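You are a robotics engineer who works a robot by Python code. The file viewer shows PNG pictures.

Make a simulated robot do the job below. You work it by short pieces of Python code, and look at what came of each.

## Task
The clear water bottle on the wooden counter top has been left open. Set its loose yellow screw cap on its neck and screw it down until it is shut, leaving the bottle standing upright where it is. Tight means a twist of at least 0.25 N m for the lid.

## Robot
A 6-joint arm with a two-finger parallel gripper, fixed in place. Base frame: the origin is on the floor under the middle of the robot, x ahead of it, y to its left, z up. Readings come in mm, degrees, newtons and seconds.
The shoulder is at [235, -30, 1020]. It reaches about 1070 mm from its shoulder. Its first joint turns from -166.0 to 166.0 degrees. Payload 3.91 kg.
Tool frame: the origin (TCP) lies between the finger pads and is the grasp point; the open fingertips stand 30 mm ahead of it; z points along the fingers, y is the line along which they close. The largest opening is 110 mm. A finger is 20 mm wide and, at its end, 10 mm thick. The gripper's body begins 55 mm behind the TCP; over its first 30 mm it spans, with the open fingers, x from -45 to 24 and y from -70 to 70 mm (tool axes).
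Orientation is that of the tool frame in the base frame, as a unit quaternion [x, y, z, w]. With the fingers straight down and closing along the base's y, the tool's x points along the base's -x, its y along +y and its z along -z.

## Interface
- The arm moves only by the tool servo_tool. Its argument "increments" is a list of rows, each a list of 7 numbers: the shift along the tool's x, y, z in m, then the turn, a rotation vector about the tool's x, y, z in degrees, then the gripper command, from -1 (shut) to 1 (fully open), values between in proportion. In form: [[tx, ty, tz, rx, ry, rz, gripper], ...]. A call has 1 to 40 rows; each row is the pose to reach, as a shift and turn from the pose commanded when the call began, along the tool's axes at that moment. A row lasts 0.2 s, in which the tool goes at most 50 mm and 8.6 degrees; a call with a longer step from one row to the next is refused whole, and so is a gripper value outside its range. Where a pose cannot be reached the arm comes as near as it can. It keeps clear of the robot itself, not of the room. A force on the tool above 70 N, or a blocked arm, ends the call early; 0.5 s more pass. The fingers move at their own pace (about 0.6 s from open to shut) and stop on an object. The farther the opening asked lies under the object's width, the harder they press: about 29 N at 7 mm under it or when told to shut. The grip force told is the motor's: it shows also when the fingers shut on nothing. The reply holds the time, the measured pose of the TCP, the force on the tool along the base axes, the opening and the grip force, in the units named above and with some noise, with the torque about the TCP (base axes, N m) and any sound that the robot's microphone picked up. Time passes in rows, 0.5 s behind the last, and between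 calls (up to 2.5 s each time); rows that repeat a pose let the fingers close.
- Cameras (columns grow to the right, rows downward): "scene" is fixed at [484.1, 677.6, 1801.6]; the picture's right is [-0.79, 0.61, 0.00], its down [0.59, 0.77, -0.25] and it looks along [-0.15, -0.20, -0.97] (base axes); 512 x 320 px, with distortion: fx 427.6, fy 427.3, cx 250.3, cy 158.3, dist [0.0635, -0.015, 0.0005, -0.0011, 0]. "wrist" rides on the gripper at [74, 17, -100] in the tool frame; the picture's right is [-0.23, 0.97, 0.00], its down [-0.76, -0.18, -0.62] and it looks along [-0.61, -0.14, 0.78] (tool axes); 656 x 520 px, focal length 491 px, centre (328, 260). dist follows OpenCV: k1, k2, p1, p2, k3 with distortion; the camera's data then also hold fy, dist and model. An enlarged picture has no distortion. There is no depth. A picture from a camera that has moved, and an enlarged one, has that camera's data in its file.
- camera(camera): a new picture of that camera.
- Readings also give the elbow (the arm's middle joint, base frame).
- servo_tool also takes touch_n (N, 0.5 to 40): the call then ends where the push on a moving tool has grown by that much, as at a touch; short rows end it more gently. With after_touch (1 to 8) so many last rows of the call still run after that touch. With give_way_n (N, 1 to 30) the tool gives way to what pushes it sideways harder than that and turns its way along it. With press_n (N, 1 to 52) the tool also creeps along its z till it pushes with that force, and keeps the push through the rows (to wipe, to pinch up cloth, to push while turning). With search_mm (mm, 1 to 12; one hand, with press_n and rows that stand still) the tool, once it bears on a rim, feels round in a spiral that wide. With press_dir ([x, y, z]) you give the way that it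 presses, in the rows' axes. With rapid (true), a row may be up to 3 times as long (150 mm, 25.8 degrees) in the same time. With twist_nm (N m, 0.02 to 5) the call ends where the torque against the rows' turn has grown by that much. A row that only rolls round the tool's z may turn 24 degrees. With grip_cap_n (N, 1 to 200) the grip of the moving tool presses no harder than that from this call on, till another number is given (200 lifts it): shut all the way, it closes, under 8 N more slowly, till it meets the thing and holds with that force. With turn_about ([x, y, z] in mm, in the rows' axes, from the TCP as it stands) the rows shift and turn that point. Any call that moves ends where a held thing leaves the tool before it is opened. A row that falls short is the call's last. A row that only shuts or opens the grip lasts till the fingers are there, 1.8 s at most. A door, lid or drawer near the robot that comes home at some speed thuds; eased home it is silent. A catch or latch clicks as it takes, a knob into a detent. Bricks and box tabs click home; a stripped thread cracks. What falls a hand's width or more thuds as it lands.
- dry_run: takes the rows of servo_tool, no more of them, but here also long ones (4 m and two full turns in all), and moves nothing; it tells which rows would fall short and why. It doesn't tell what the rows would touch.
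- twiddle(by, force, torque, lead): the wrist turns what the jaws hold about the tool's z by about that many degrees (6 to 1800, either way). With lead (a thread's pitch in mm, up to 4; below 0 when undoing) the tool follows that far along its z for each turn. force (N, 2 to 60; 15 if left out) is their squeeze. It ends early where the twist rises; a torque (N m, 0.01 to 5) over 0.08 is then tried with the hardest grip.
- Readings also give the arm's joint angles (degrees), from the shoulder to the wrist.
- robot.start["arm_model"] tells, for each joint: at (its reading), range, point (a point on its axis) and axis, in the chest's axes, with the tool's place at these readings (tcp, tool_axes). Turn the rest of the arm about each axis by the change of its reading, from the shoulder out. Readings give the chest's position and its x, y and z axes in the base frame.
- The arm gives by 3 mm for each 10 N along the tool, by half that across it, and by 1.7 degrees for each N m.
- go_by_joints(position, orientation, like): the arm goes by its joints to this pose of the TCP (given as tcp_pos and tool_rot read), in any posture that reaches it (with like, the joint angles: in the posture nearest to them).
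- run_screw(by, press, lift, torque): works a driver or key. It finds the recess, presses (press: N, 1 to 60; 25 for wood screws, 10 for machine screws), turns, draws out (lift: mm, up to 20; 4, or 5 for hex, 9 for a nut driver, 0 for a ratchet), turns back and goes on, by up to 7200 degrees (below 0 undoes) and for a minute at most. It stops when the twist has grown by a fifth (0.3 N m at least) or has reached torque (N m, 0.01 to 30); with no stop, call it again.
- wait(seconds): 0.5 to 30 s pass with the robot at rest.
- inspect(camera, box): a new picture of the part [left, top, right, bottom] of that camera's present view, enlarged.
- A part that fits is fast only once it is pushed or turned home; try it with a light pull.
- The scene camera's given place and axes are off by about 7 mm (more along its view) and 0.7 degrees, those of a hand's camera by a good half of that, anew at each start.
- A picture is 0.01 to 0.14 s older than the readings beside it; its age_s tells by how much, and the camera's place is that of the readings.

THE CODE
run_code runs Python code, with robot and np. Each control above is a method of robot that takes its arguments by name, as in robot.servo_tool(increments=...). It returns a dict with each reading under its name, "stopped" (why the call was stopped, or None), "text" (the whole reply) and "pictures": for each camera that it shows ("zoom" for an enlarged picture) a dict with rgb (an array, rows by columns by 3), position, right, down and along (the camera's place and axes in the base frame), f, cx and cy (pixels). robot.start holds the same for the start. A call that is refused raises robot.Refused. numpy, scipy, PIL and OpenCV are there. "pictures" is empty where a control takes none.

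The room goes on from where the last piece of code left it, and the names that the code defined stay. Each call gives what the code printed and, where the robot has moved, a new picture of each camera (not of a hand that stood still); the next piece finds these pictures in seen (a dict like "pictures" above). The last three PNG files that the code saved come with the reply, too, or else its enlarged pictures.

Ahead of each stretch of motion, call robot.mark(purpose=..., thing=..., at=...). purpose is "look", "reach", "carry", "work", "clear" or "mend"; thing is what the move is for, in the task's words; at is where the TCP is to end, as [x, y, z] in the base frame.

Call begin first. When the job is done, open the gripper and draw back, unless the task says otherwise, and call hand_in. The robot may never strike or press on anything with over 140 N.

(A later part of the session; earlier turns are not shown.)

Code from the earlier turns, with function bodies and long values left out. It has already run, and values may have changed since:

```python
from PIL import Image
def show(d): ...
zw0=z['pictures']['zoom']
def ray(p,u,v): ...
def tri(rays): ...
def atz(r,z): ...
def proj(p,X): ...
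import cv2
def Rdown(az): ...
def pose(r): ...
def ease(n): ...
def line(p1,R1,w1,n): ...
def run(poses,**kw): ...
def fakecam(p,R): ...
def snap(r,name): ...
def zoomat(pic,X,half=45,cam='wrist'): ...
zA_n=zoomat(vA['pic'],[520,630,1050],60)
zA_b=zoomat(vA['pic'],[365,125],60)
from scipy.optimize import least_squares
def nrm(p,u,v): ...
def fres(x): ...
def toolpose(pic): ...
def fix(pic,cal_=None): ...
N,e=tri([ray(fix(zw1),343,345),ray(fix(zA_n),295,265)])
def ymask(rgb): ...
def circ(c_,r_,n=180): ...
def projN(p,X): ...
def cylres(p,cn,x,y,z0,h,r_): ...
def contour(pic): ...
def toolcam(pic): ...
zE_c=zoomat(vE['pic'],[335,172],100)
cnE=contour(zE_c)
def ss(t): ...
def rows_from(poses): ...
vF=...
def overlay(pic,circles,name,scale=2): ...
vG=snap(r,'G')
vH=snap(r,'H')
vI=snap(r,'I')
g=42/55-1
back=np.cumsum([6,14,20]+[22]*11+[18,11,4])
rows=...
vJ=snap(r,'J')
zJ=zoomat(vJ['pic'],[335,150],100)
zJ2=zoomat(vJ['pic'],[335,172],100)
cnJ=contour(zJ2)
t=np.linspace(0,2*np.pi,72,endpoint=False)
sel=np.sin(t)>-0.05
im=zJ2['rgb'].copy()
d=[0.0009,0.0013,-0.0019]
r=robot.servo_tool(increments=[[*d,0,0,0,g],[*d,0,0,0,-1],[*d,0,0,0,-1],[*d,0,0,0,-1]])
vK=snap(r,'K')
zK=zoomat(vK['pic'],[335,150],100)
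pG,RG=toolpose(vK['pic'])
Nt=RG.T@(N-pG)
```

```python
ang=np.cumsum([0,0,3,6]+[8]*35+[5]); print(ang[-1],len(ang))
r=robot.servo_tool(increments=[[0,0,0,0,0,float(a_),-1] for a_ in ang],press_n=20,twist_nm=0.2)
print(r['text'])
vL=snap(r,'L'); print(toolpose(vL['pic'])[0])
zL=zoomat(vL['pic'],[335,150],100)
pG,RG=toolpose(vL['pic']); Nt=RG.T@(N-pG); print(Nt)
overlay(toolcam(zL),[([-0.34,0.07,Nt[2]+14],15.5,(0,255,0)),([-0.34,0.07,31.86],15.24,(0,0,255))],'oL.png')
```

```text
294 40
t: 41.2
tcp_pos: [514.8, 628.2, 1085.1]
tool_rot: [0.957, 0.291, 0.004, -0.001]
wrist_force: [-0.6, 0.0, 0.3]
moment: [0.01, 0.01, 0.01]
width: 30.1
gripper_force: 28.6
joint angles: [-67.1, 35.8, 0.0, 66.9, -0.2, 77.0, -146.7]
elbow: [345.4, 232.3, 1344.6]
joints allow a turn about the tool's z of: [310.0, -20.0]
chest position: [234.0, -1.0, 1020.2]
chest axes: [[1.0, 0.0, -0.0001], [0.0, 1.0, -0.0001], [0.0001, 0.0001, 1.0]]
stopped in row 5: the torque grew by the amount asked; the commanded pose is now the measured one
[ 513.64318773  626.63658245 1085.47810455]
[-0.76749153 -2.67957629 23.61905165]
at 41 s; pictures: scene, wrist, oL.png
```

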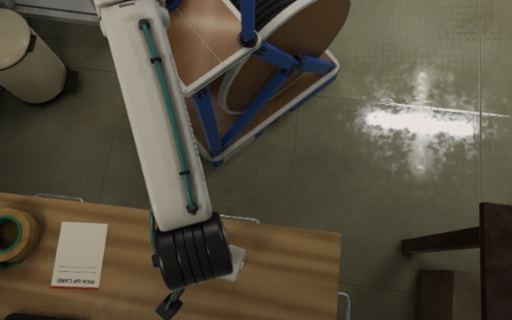

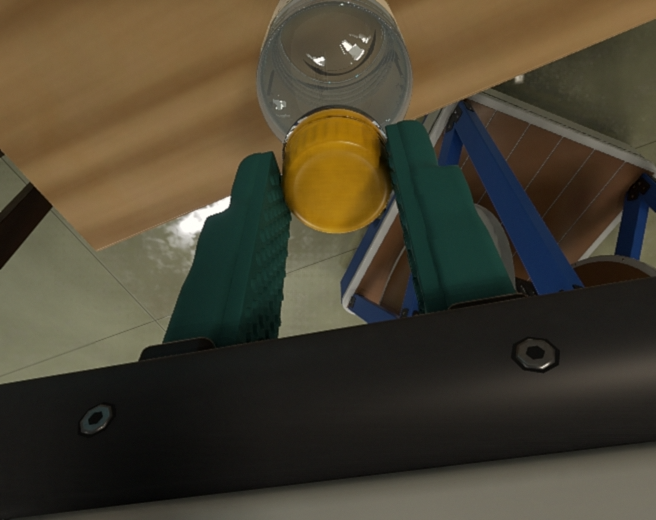

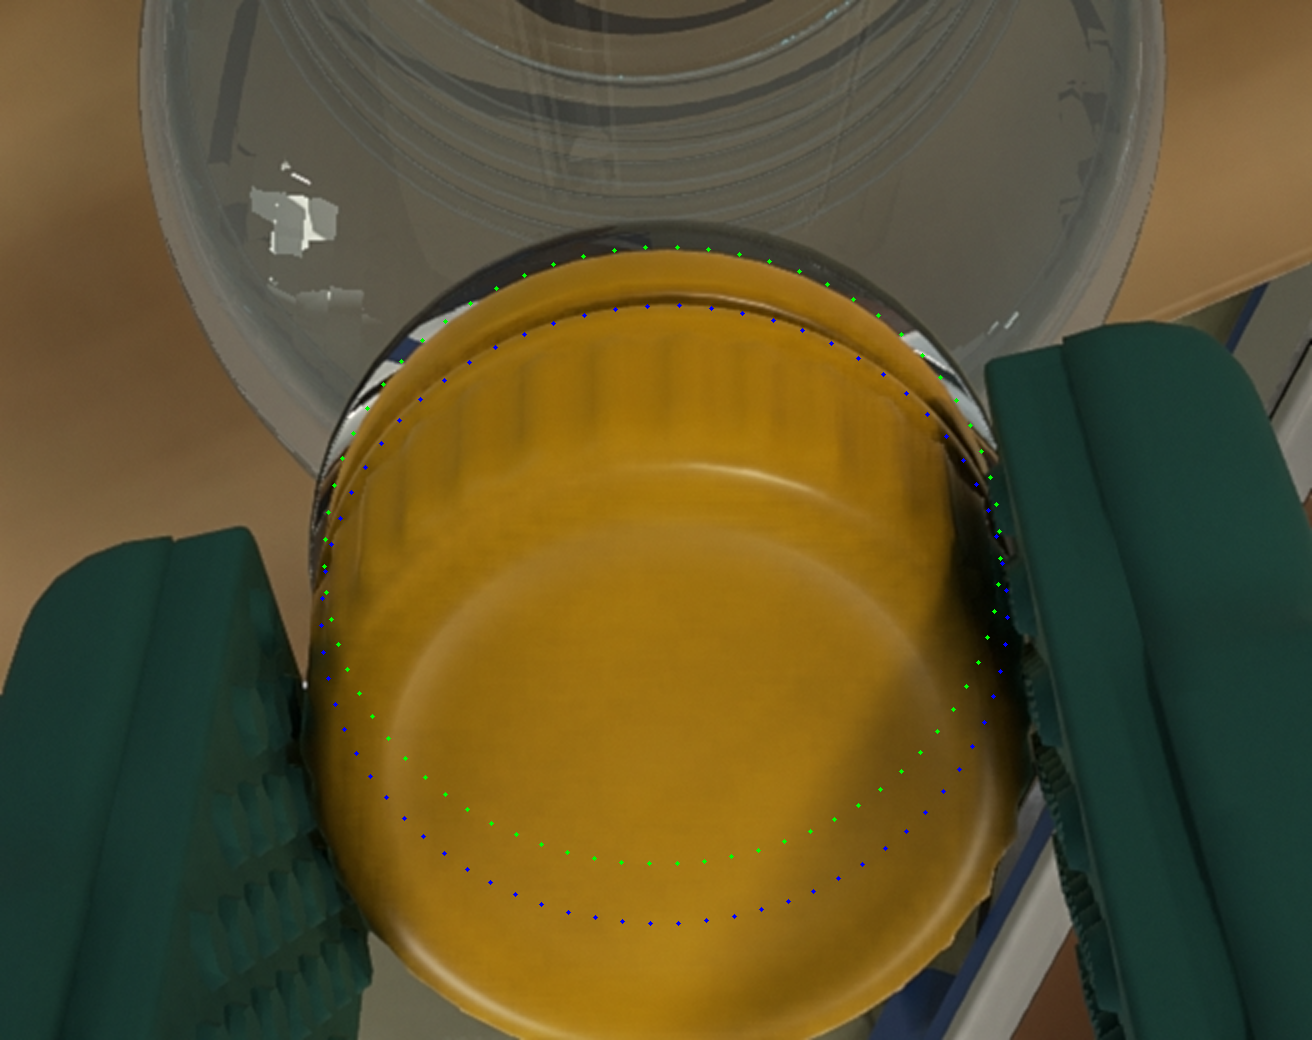

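```python
zL1=robot.inspect(camera='wrist',box=[272,95,402,198])['pictures']['zoom']
def up(pic,box,scale,name,gamma=0.75):
    x0,y0,x1,y1=box
    im=pic['rgb'][y0:y1,x0:x1]
    im=cv2.resize(im,None,fx=scale,fy=scale,interpolation=cv2.INTER_CUBIC)
    im=(255*(im/255.)**gamma).astype(np.uint8)
    Image.fromarray(im).save(name)
up(zL1,(0,0,656,400),2,'a.png')
up(zJ,(140,80,540,340),3,'b.png')
up(zA_n,(110,20,470,380),3,'c.png')
```

```text
at 41 s; pictures: a.png, b.png, c.png
```

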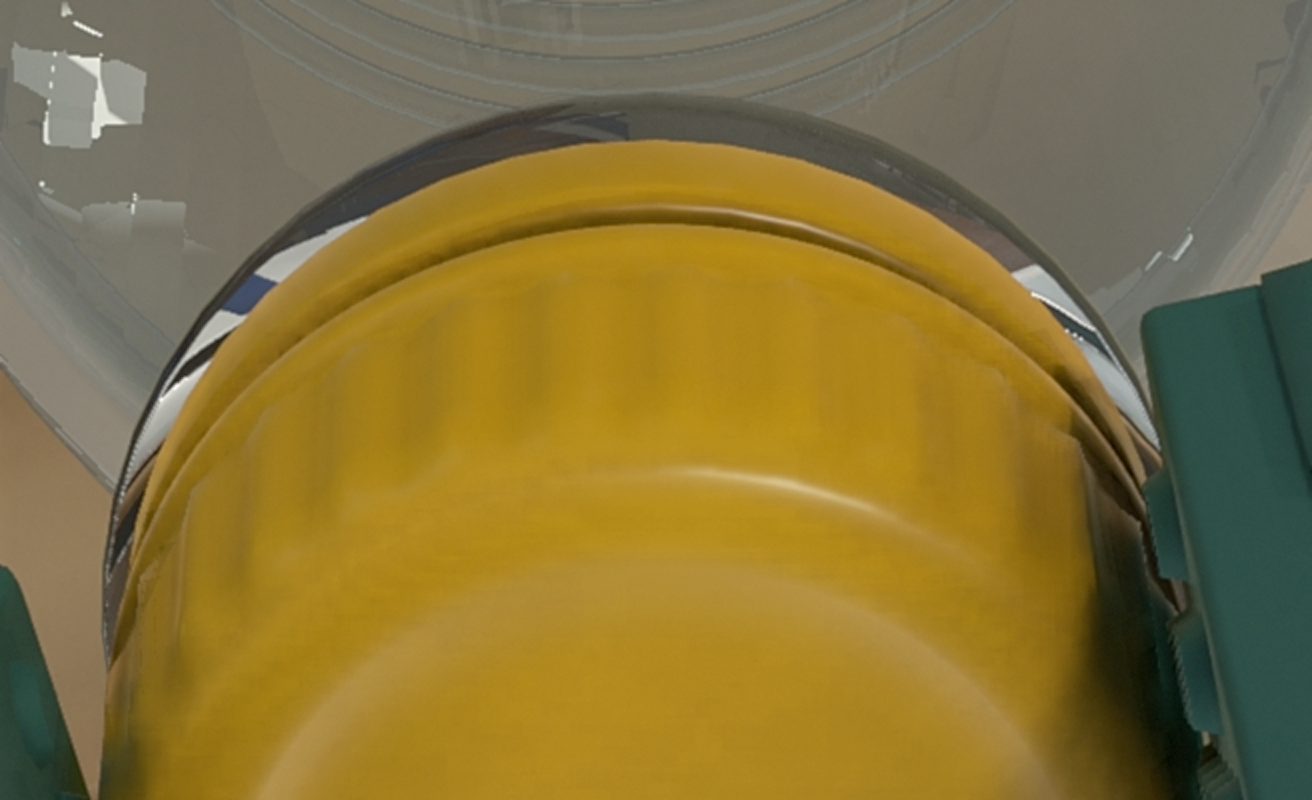

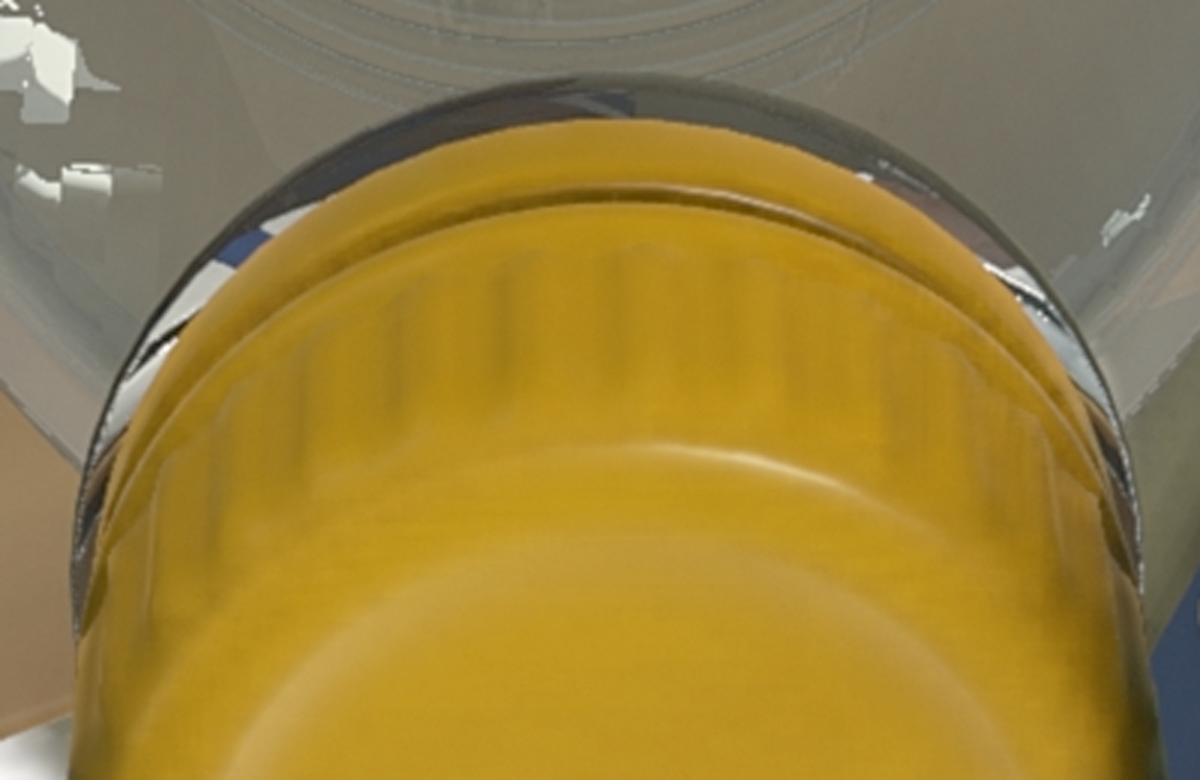

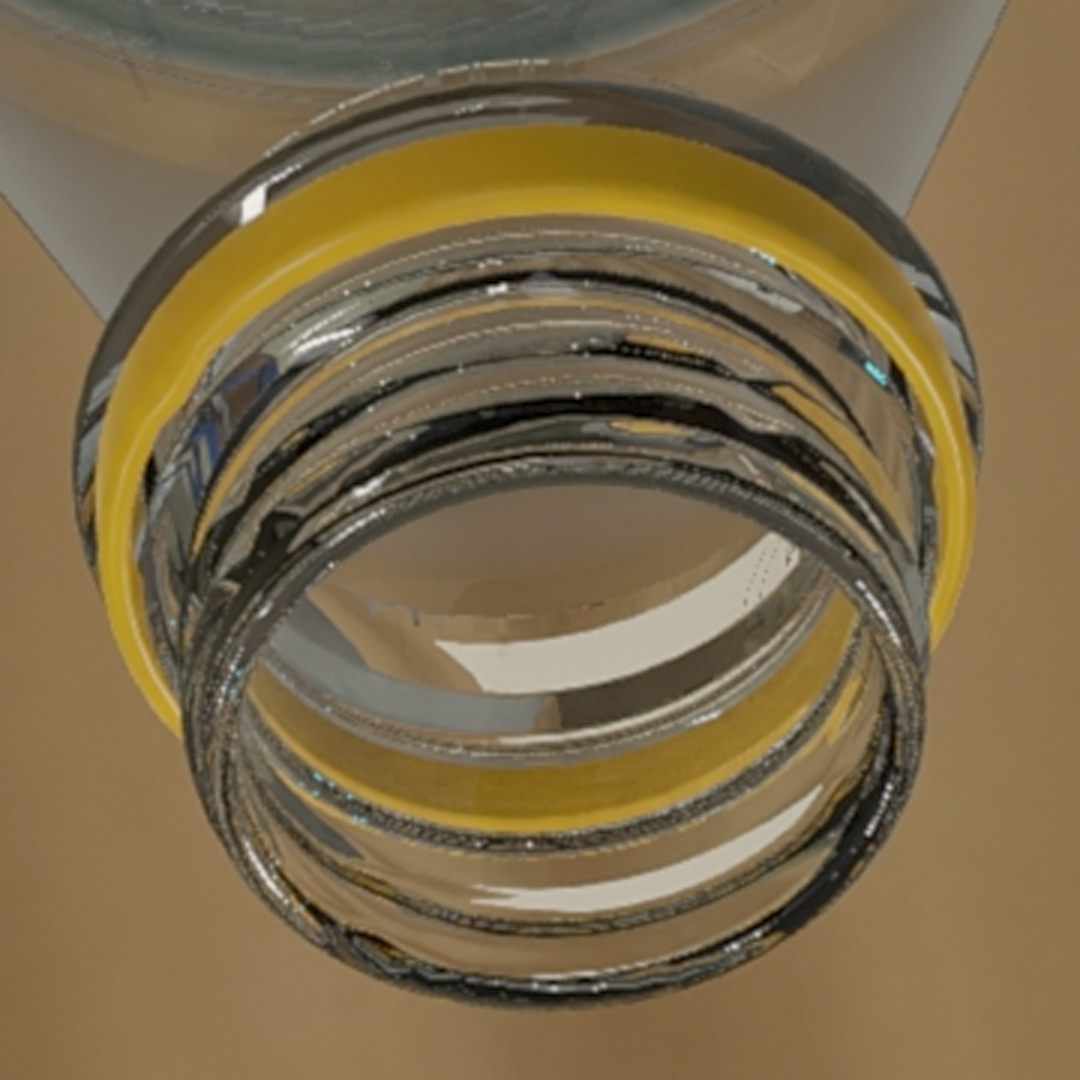

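```python
zL2=robot.inspect(camera='wrist',box=[250,0,420,135])['pictures']['zoom']
up(zL2,(0,0,656,520),2,'a.png')
ims=[cv2.resize(v['pic']['rgb'][0:140,240:430],None,fx=3.4,fy=3.4,interpolation=cv2.INTER_CUBIC) for v in (vG,vH,vI,vJ)]
Image.fromarray((255*(np.vstack([np.hstack(ims[:2]),np.hstack(ims[2:])])/255.)**0.75).astype(np.uint8)).save('b.png')
```

```text
at 41 s; pictures: a.png, b.png
```

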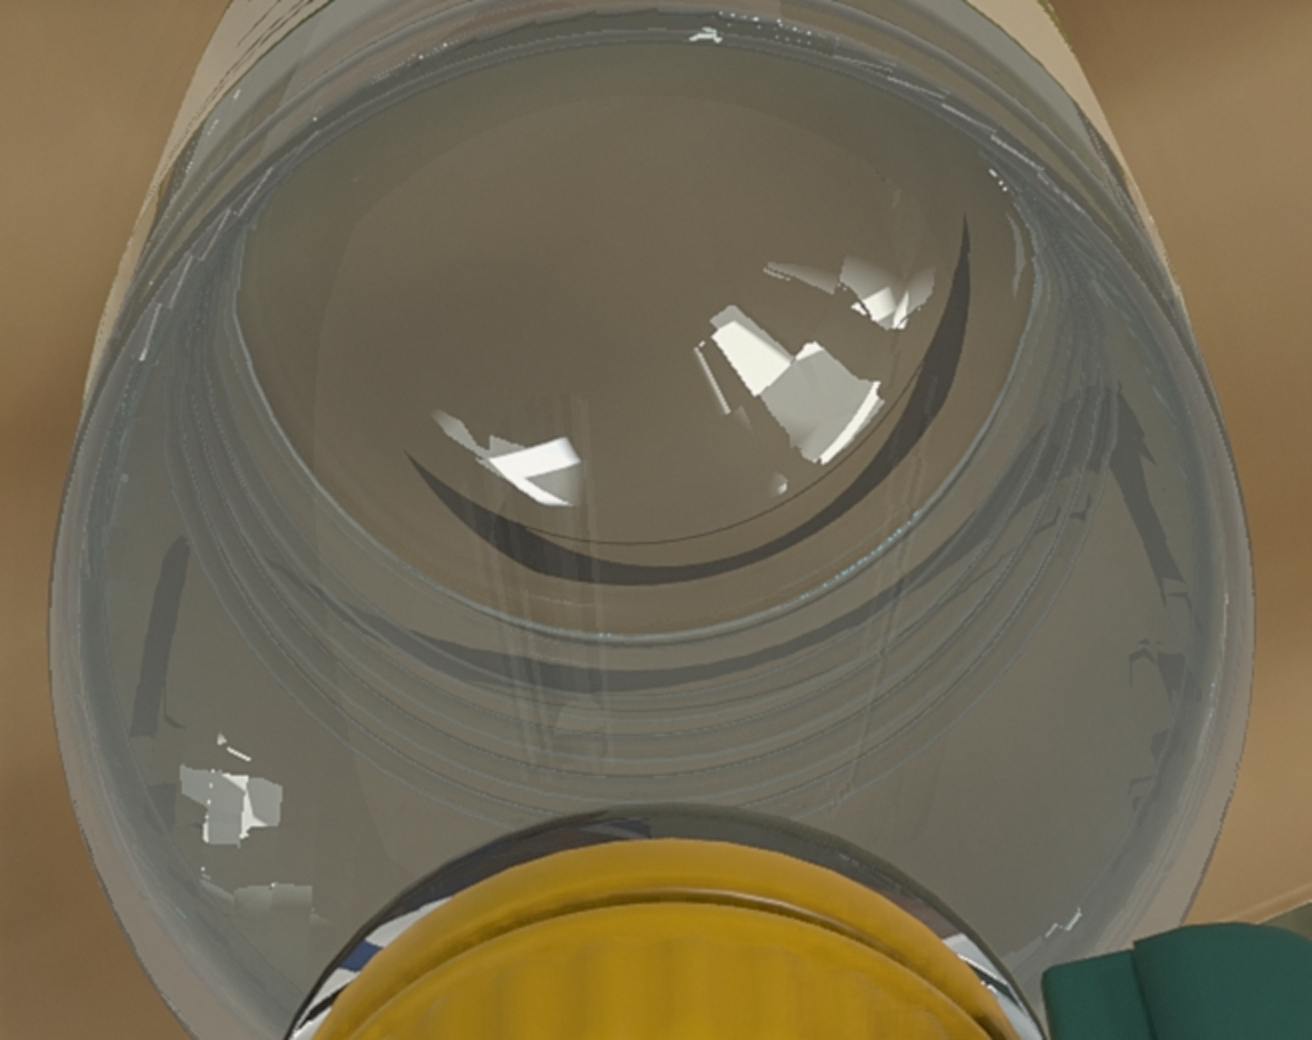

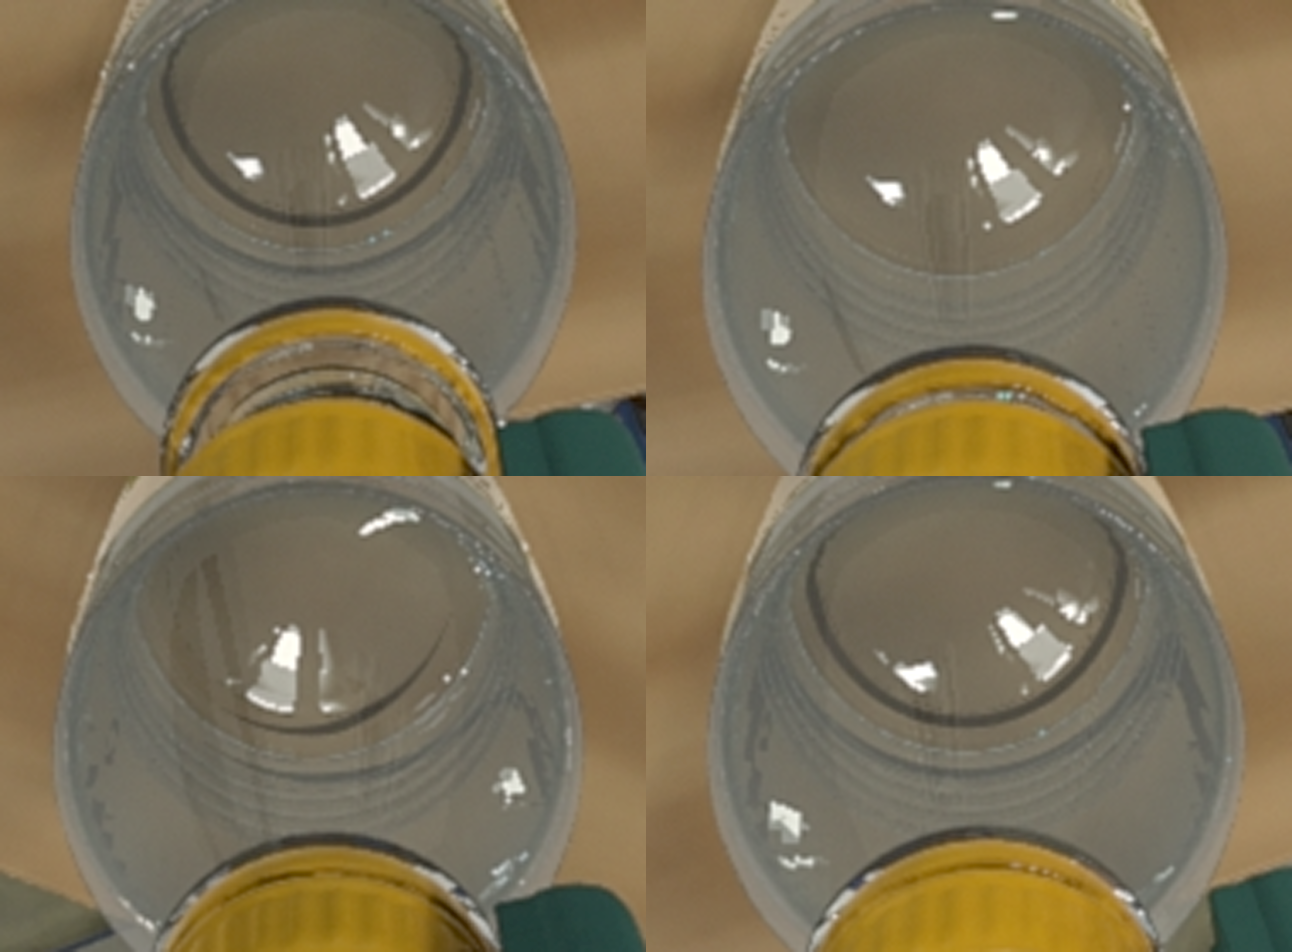

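```python
zLl=robot.inspect(camera='wrist',box=[240,0,320,64])['pictures']['zoom']
zLr=robot.inspect(camera='wrist',box=[350,0,430,64])['pictures']['zoom']
def unwrap(pics,cxy,rad=32.3,z0=890,z1=1000,px=4):
    azs=np.radians(np.arange(0,360,0.25)); zs=np.arange(z1,z0,-1/px*1.6)
    A,Z=np.meshgrid(azs,zs); X=np.stack([cxy[0]+rad*np.cos(A),cxy[1]+rad*np.sin(A),Z],-1).reshape(-1,3)
    nn=np.stack([np.cos(A),np.sin(A),0*A],-1).reshape(-1,3)
    out=np.zeros((*A.shape,3),np.uint8)
    for p_ in pics:
        P=projN(p_,X); vis=((p_['position']-X)*nn).sum(1)>0
        H,W=p_['rgb'].shape[:2]; vis&=(P[:,0]>0)&(P[:,0]<W-1)&(P[:,1]>0)&(P[:,1]<H-1)
        im=cv2.remap(p_['rgb'],P[:,0].reshape(A.shape).astype(np.float32),P[:,1].reshape(A.shape).astype(np.float32),cv2.INTER_LINEAR)
        out[vis.reshape(A.shape)]=im[vis.reshape(A.shape)]
    for a_ in range(0,360,30): cv2.putText(out,str(a_),(a_*4,14),0,0.5,(255,0,0),1); cv2.line(out,(a_*4,0),(a_*4,25),(255,0,0),1)
    return out
pL=toolpose(vL['pic'])[0]
U=np.vstack([unwrap([fix(zw0)],N),unwrap([fix(zA_b)],N),unwrap([fix(vF['pic']),],N),unwrap([fix(zL2),fix(zLl),fix(zLr)],pL)])
Image.fromarray((255*(U/255.)**0.75).astype(np.uint8)).save('c.png')
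up(zLl,(0,0,656,520),1,'a.png'); up(zLr,(0,0,656,520),1,'b.png')
```

```text
at 41 s; pictures: c.png, a.png, b.png
```

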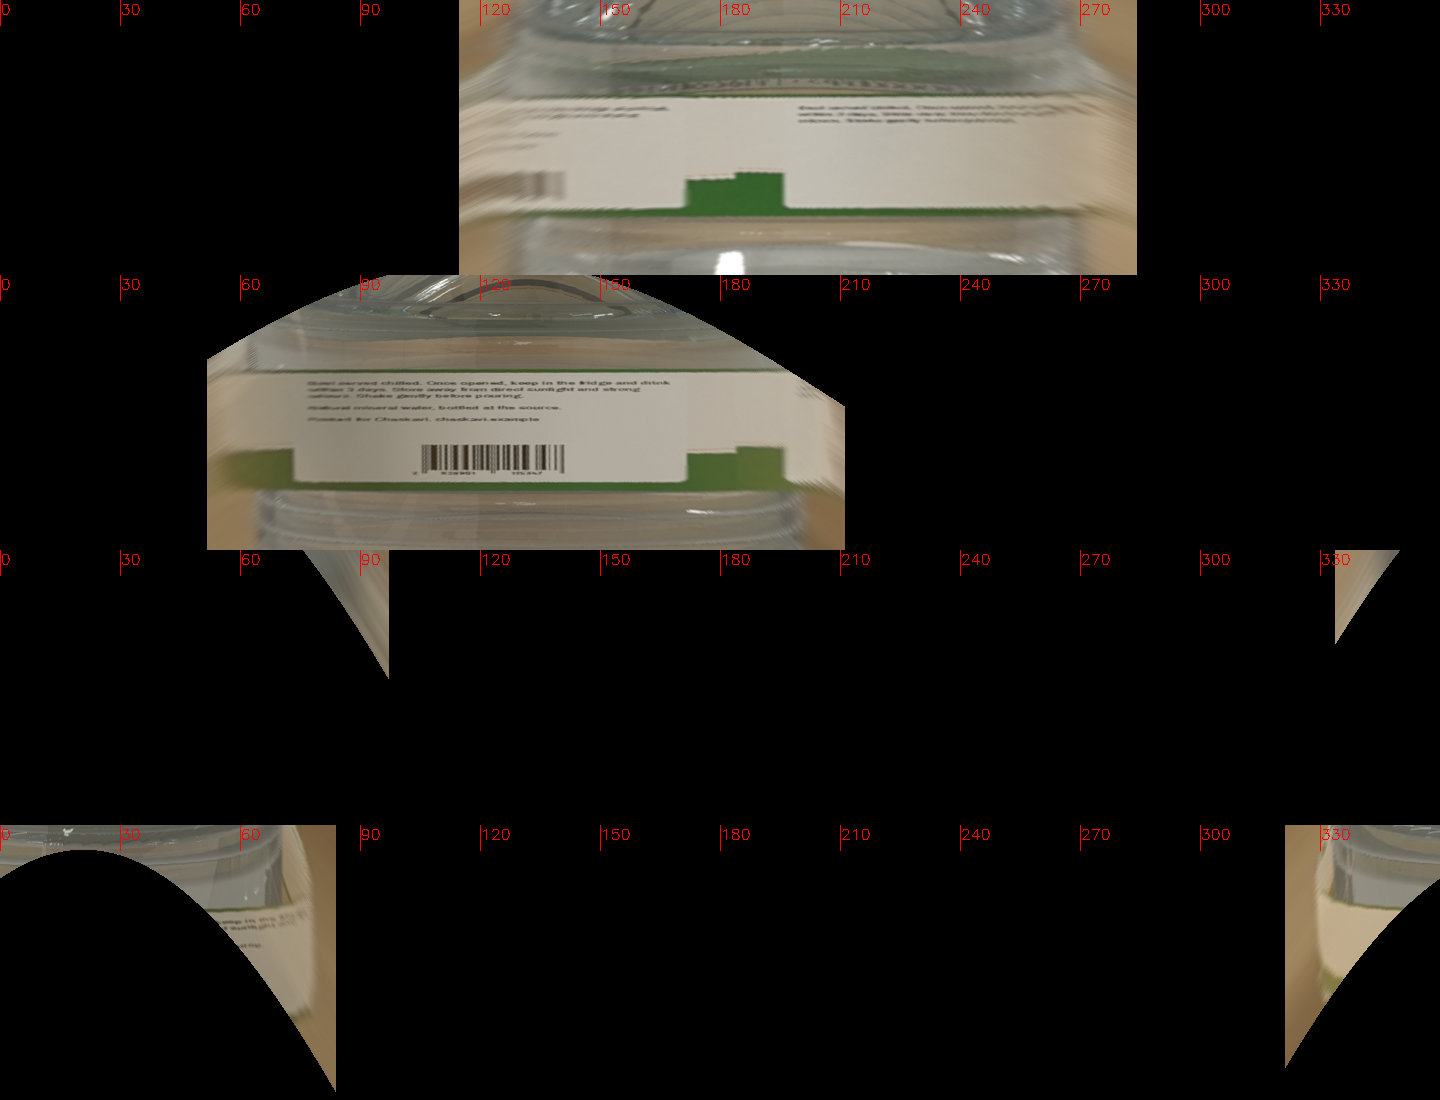

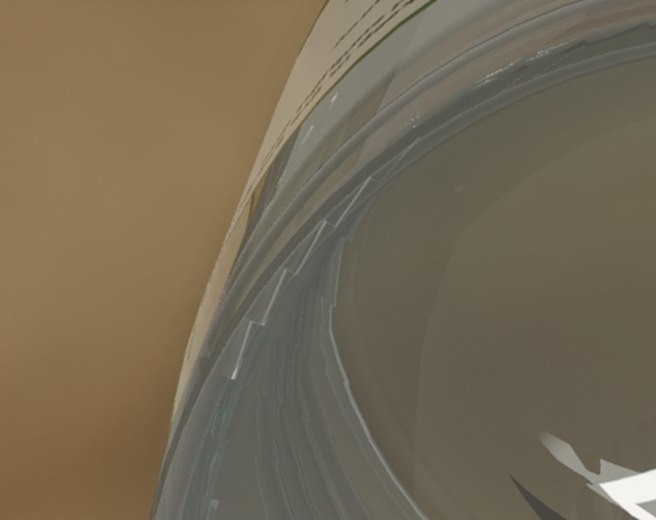

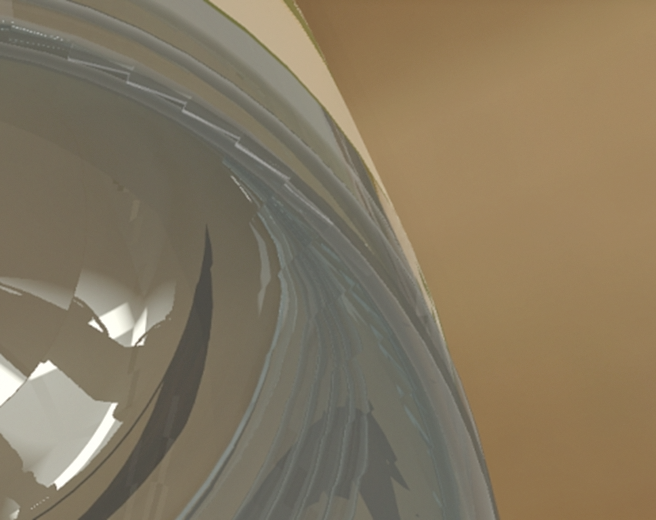

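```python
robot.mark(purpose='mend',thing='clear water bottle',at=[514,627.5,1085.3])
g=40/55-1
rows=[[0,0,0,0,0,0,g]]+[[0,0,0,0,0,float(a_),g] for a_ in (8,26,48,64,70)]+[[0,0,0,0,0,70.,g],[0,0,0,0,0,70.,-1],[0,0,0,0,0,70.,-1]]
rows+=[[0,0,0,0,0,float(70-80*s_),-1] for s_ in ease(10)]
r=robot.servo_tool(increments=rows)
print(r['text'])
vM=snap(r,'M'); pM=toolpose(vM['pic'])[0]; print(pM)
zM=zoomat(vM['pic'],[335,150],100)
pG,RG=toolpose(vM['pic']); Nt=RG.T@(N-pG); print(Nt)
overlay(toolcam(zM),[([-0.34,0.07,Nt[2]+14],15.5,(0,255,0)),([-0.34,0.07,31.86],15.24,(0,0,255))],'oM.png')
zMl=robot.inspect(camera='wrist',box=[240,0,320,64])['pictures']['zoom']
zMr=robot.inspect(camera='wrist',box=[350,0,430,64])['pictures']['zoom']
U=np.vstack([unwrap([fix(zA_b)],N),unwrap([fix(vM['pic']),fix(zMl),fix(zMr)],pM)])
Image.fromarray((255*(U/255.)**0.75).astype(np.uint8)).save('c.png')
```

```text
t: 46.7
tcp_pos: [515.5, 629.4, 1085.2]
tool_rot: [0.928, 0.371, 0.002, -0.003]
wrist_force: [0.2, -0.3, -1.1]
moment: [0.08, 0.07, 0.03]
width: 30.5
gripper_force: 29.1
joint angles: [-67.0, 35.9, 0.0, 66.8, 0.2, 76.9, -156.7]
elbow: [348.0, 233.4, 1347.6]
joints allow a turn about the tool's z of: [320.0, -10.0]
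chest position: [234.0, -1.0, 1020.2]
chest axes: [[1.0, 0.0, -0.0001], [0.0, 1.0, -0.0002], [0.0001, 0.0002, 1.0]]
[ 514.85832653  627.16830488 1084.5278809 ]
[-1.51393642 -3.10202642 22.68050345]
at 47 s; pictures: scene, wrist, oM.png, c.png
```

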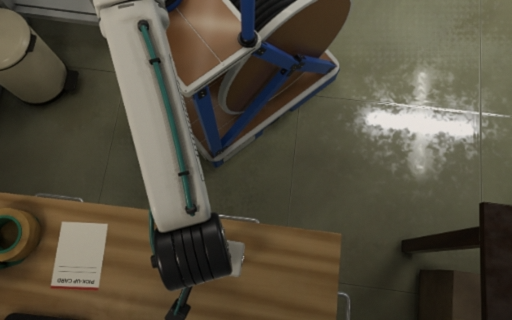

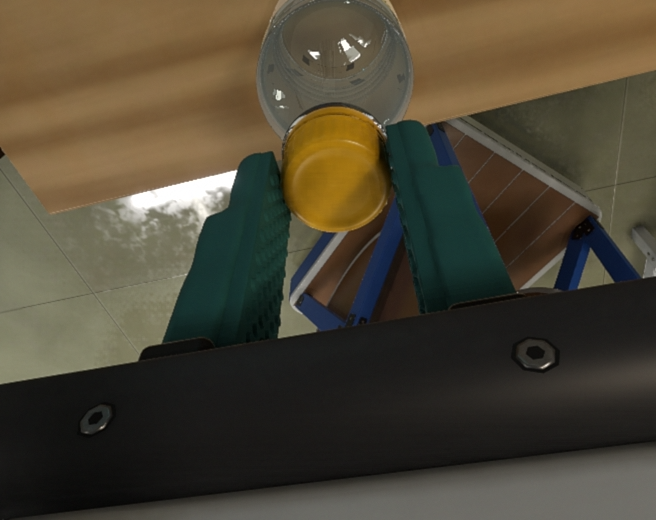

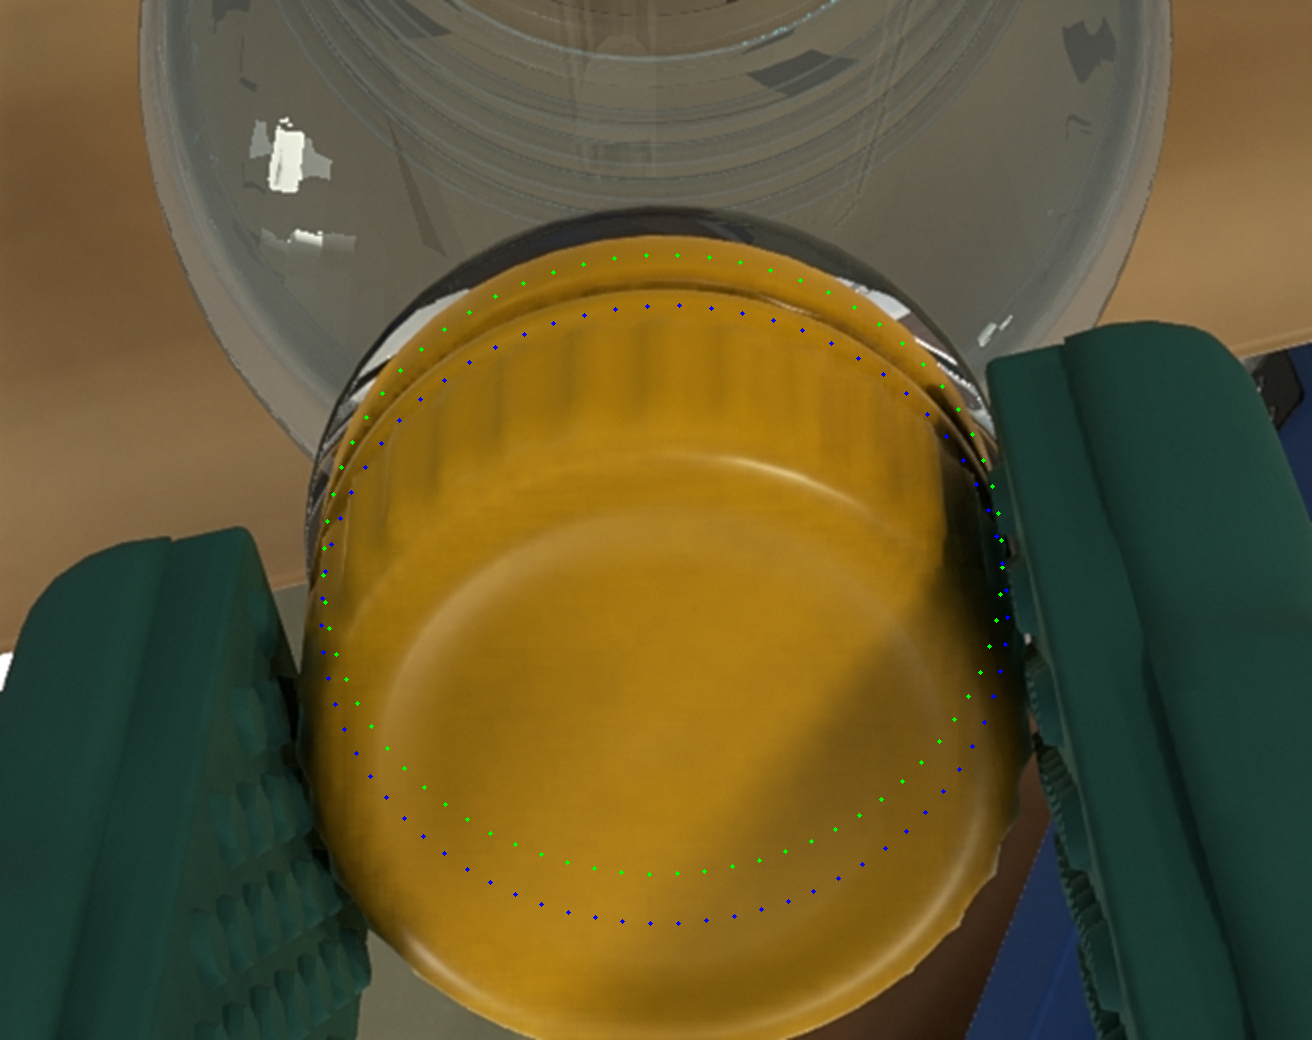

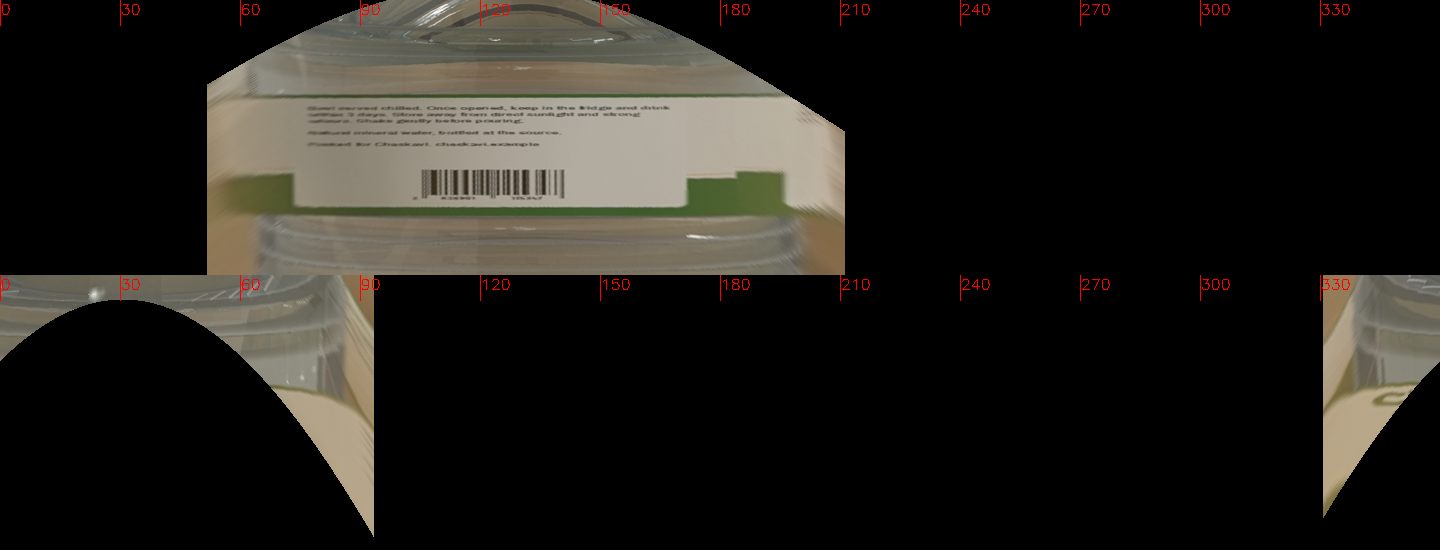

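```python
robot.mark(purpose='work',thing='yellow screw cap',at=[514.8,627.5,1085])
ang=np.cumsum([0,0,0,0]+[1.2]*20); print(ang[-1],len(ang))
r=robot.servo_tool(increments=[[0,0,0,0,0,float(a_),-1] for a_ in ang],press_n=28,twist_nm=0.33)
print(r['text'])
vO=snap(r,'O'); pO=toolpose(vO['pic'])[0]; print(pO)
zO=zoomat(vO['pic'],[335,150],100)
pG,RG=toolpose(vO['pic']); Nt=RG.T@(N-pG); print(Nt)
overlay(toolcam(zO),[([-0.34,0.07,Nt[2]+14],15.5,(0,255,0)),([-0.34,0.07,31.86],15.24,(0,0,255))],'oO.png')
zOl=robot.inspect(camera='wrist',box=[240,0,320,64])['pictures']['zoom']
zOr=robot.inspect(camera='wrist',box=[350,0,430,64])['pictures']['zoom']
U=np.vstack([unwrap([fix(vM['pic']),fix(zMl),fix(zMr)],pM),unwrap([fix(vO['pic']),fix(zOl),fix(zOr)],pO)])
Image.fromarray((255*(U/255.)**0.75).astype(np.uint8)).save('c.png')
```

```text
23.999999999999993 24
t: 54.1
tcp_pos: [512.8, 630.0, 1085.0]
tool_rot: [0.984, 0.175, 0.005, -0.006]
wrist_force: [-1.1, 1.6, 28.4]
moment: [-0.14, -0.05, 0.23]
width: 30.5
gripper_force: 29.0
joint angles: [-67.1, 35.7, 0.0, 67.3, -0.1, 76.2, -133.1]
elbow: [345.4, 233.3, 1346.9]
joints allow a turn about the tool's z of: [300.0, -40.0]
chest position: [233.5, -1.6, 1020.3]
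chest axes: [[1.0, 0.0, 0.0005], [0.0, 1.0, 0.0005], [-0.0005, -0.0005, 1.0]]
[ 513.24250821  629.16380914 1083.71260599]
[-2.0543629   0.32480624 21.82529785]
at 54 s; pictures: scene, wrist, oO.png, c.png
```

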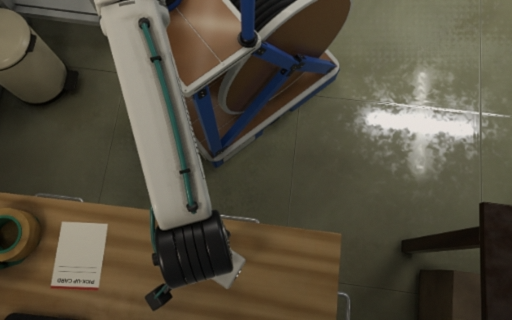

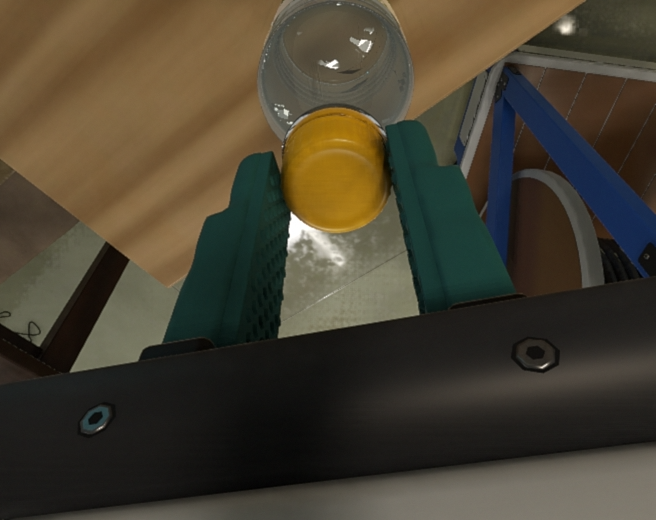

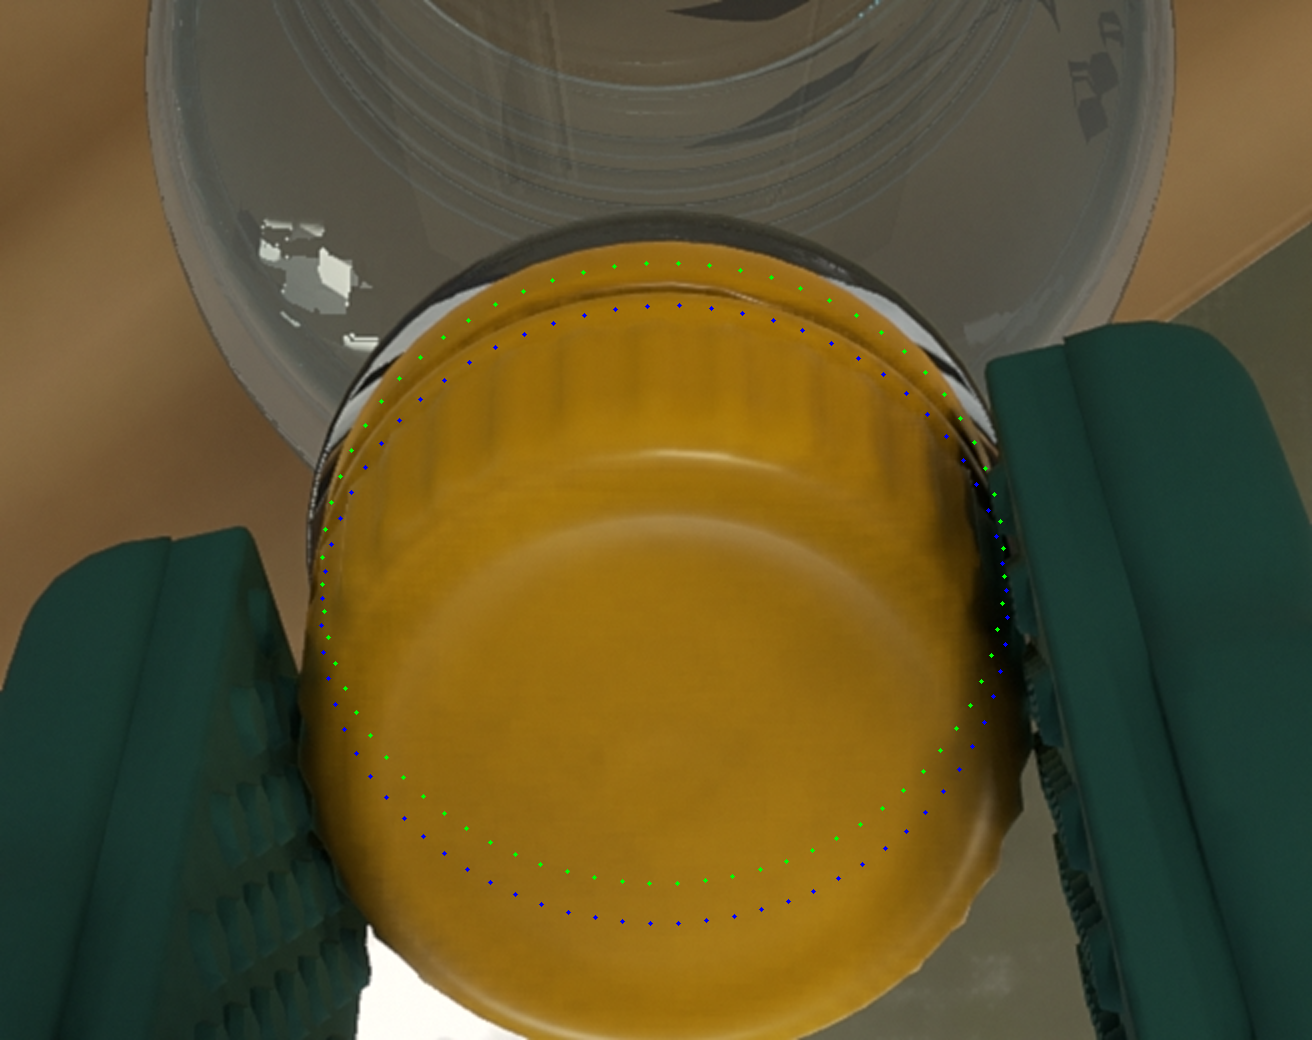

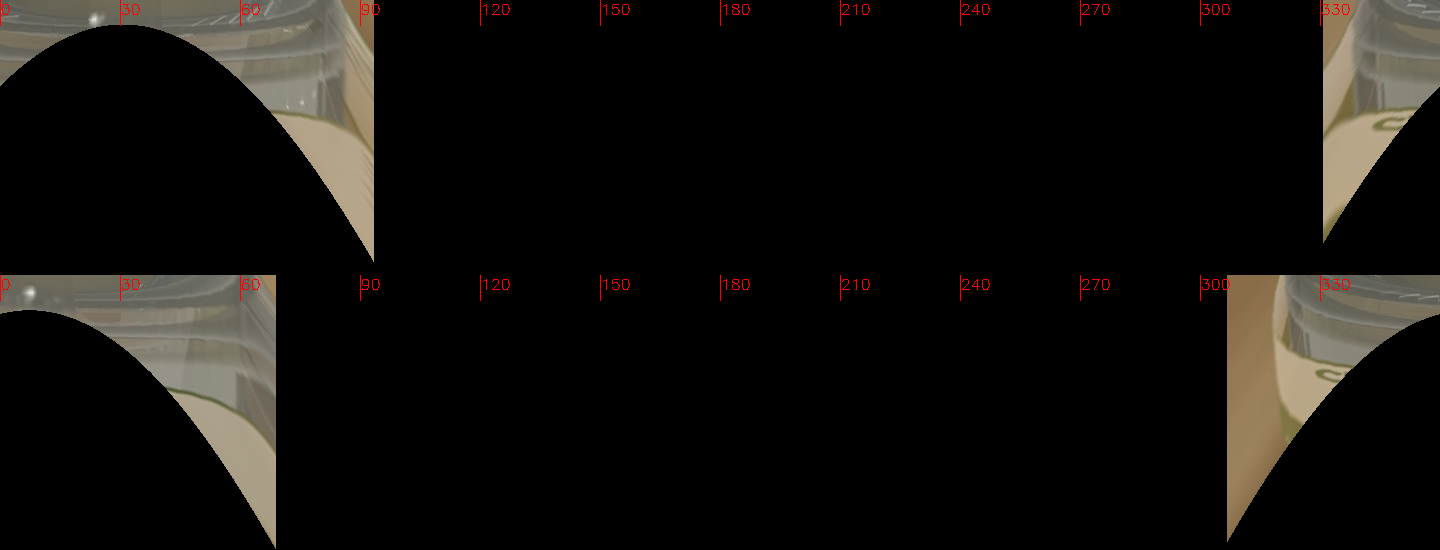

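```python
ang=np.cumsum([0,0,0,0]+[1.0]*14); print(ang[-1],len(ang))
r=robot.servo_tool(increments=[[0,0,0,0,0,float(a_),-1] for a_ in ang],press_n=42,twist_nm=0.15)
print(r['text'])
vP=snap(r,'P'); pP=toolpose(vP['pic'])[0]; print(pP)
zP=zoomat(vP['pic'],[335,150],100)
pG,RG=toolpose(vP['pic']); Nt=RG.T@(N-pG); print(Nt)
overlay(toolcam(zP),[([-0.34,0.07,Nt[2]+14],15.5,(0,255,0)),([-0.34,0.07,31.86],15.24,(0,0,255))],'oP.png')
zPl=robot.inspect(camera='wrist',box=[240,0,320,64])['pictures']['zoom']
zPr=robot.inspect(camera='wrist',box=[350,0,430,64])['pictures']['zoom']
Image.fromarray((255*(np.hstack([z_['rgb'][:300,180:560] for z_ in (zMr,zOr,zPr)])/255.)**0.75).astype(np.uint8)).save('c.png')
```

```text
14.0 18
t: 58.9
tcp_pos: [512.8, 628.5, 1077.2]
tool_rot: [0.998, 0.054, 0.005, -0.01]
wrist_force: [1.0, 2.8, 40.7]
moment: [-0.01, -0.02, 0.28]
width: 30.6
gripper_force: 28.7
joint angles: [-67.1, 35.7, 0.0, 68.2, -0.1, 74.9, -119.1]
elbow: [345.4, 233.3, 1346.9]
joints allow a turn about the tool's z of: [290.0, -50.0]
chest position: [234.4, -1.3, 1019.7]
chest axes: [[1.0, 0.0, 0.0007], [0.0, 1.0, 0.0008], [-0.0007, -0.0008, 1.0]]
[ 513.5505607   626.34701855 1077.71509228]
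[-1.89179207 -2.07385069 15.87782511]
at 59 s; pictures: scene, wrist, oP.png, c.png
```

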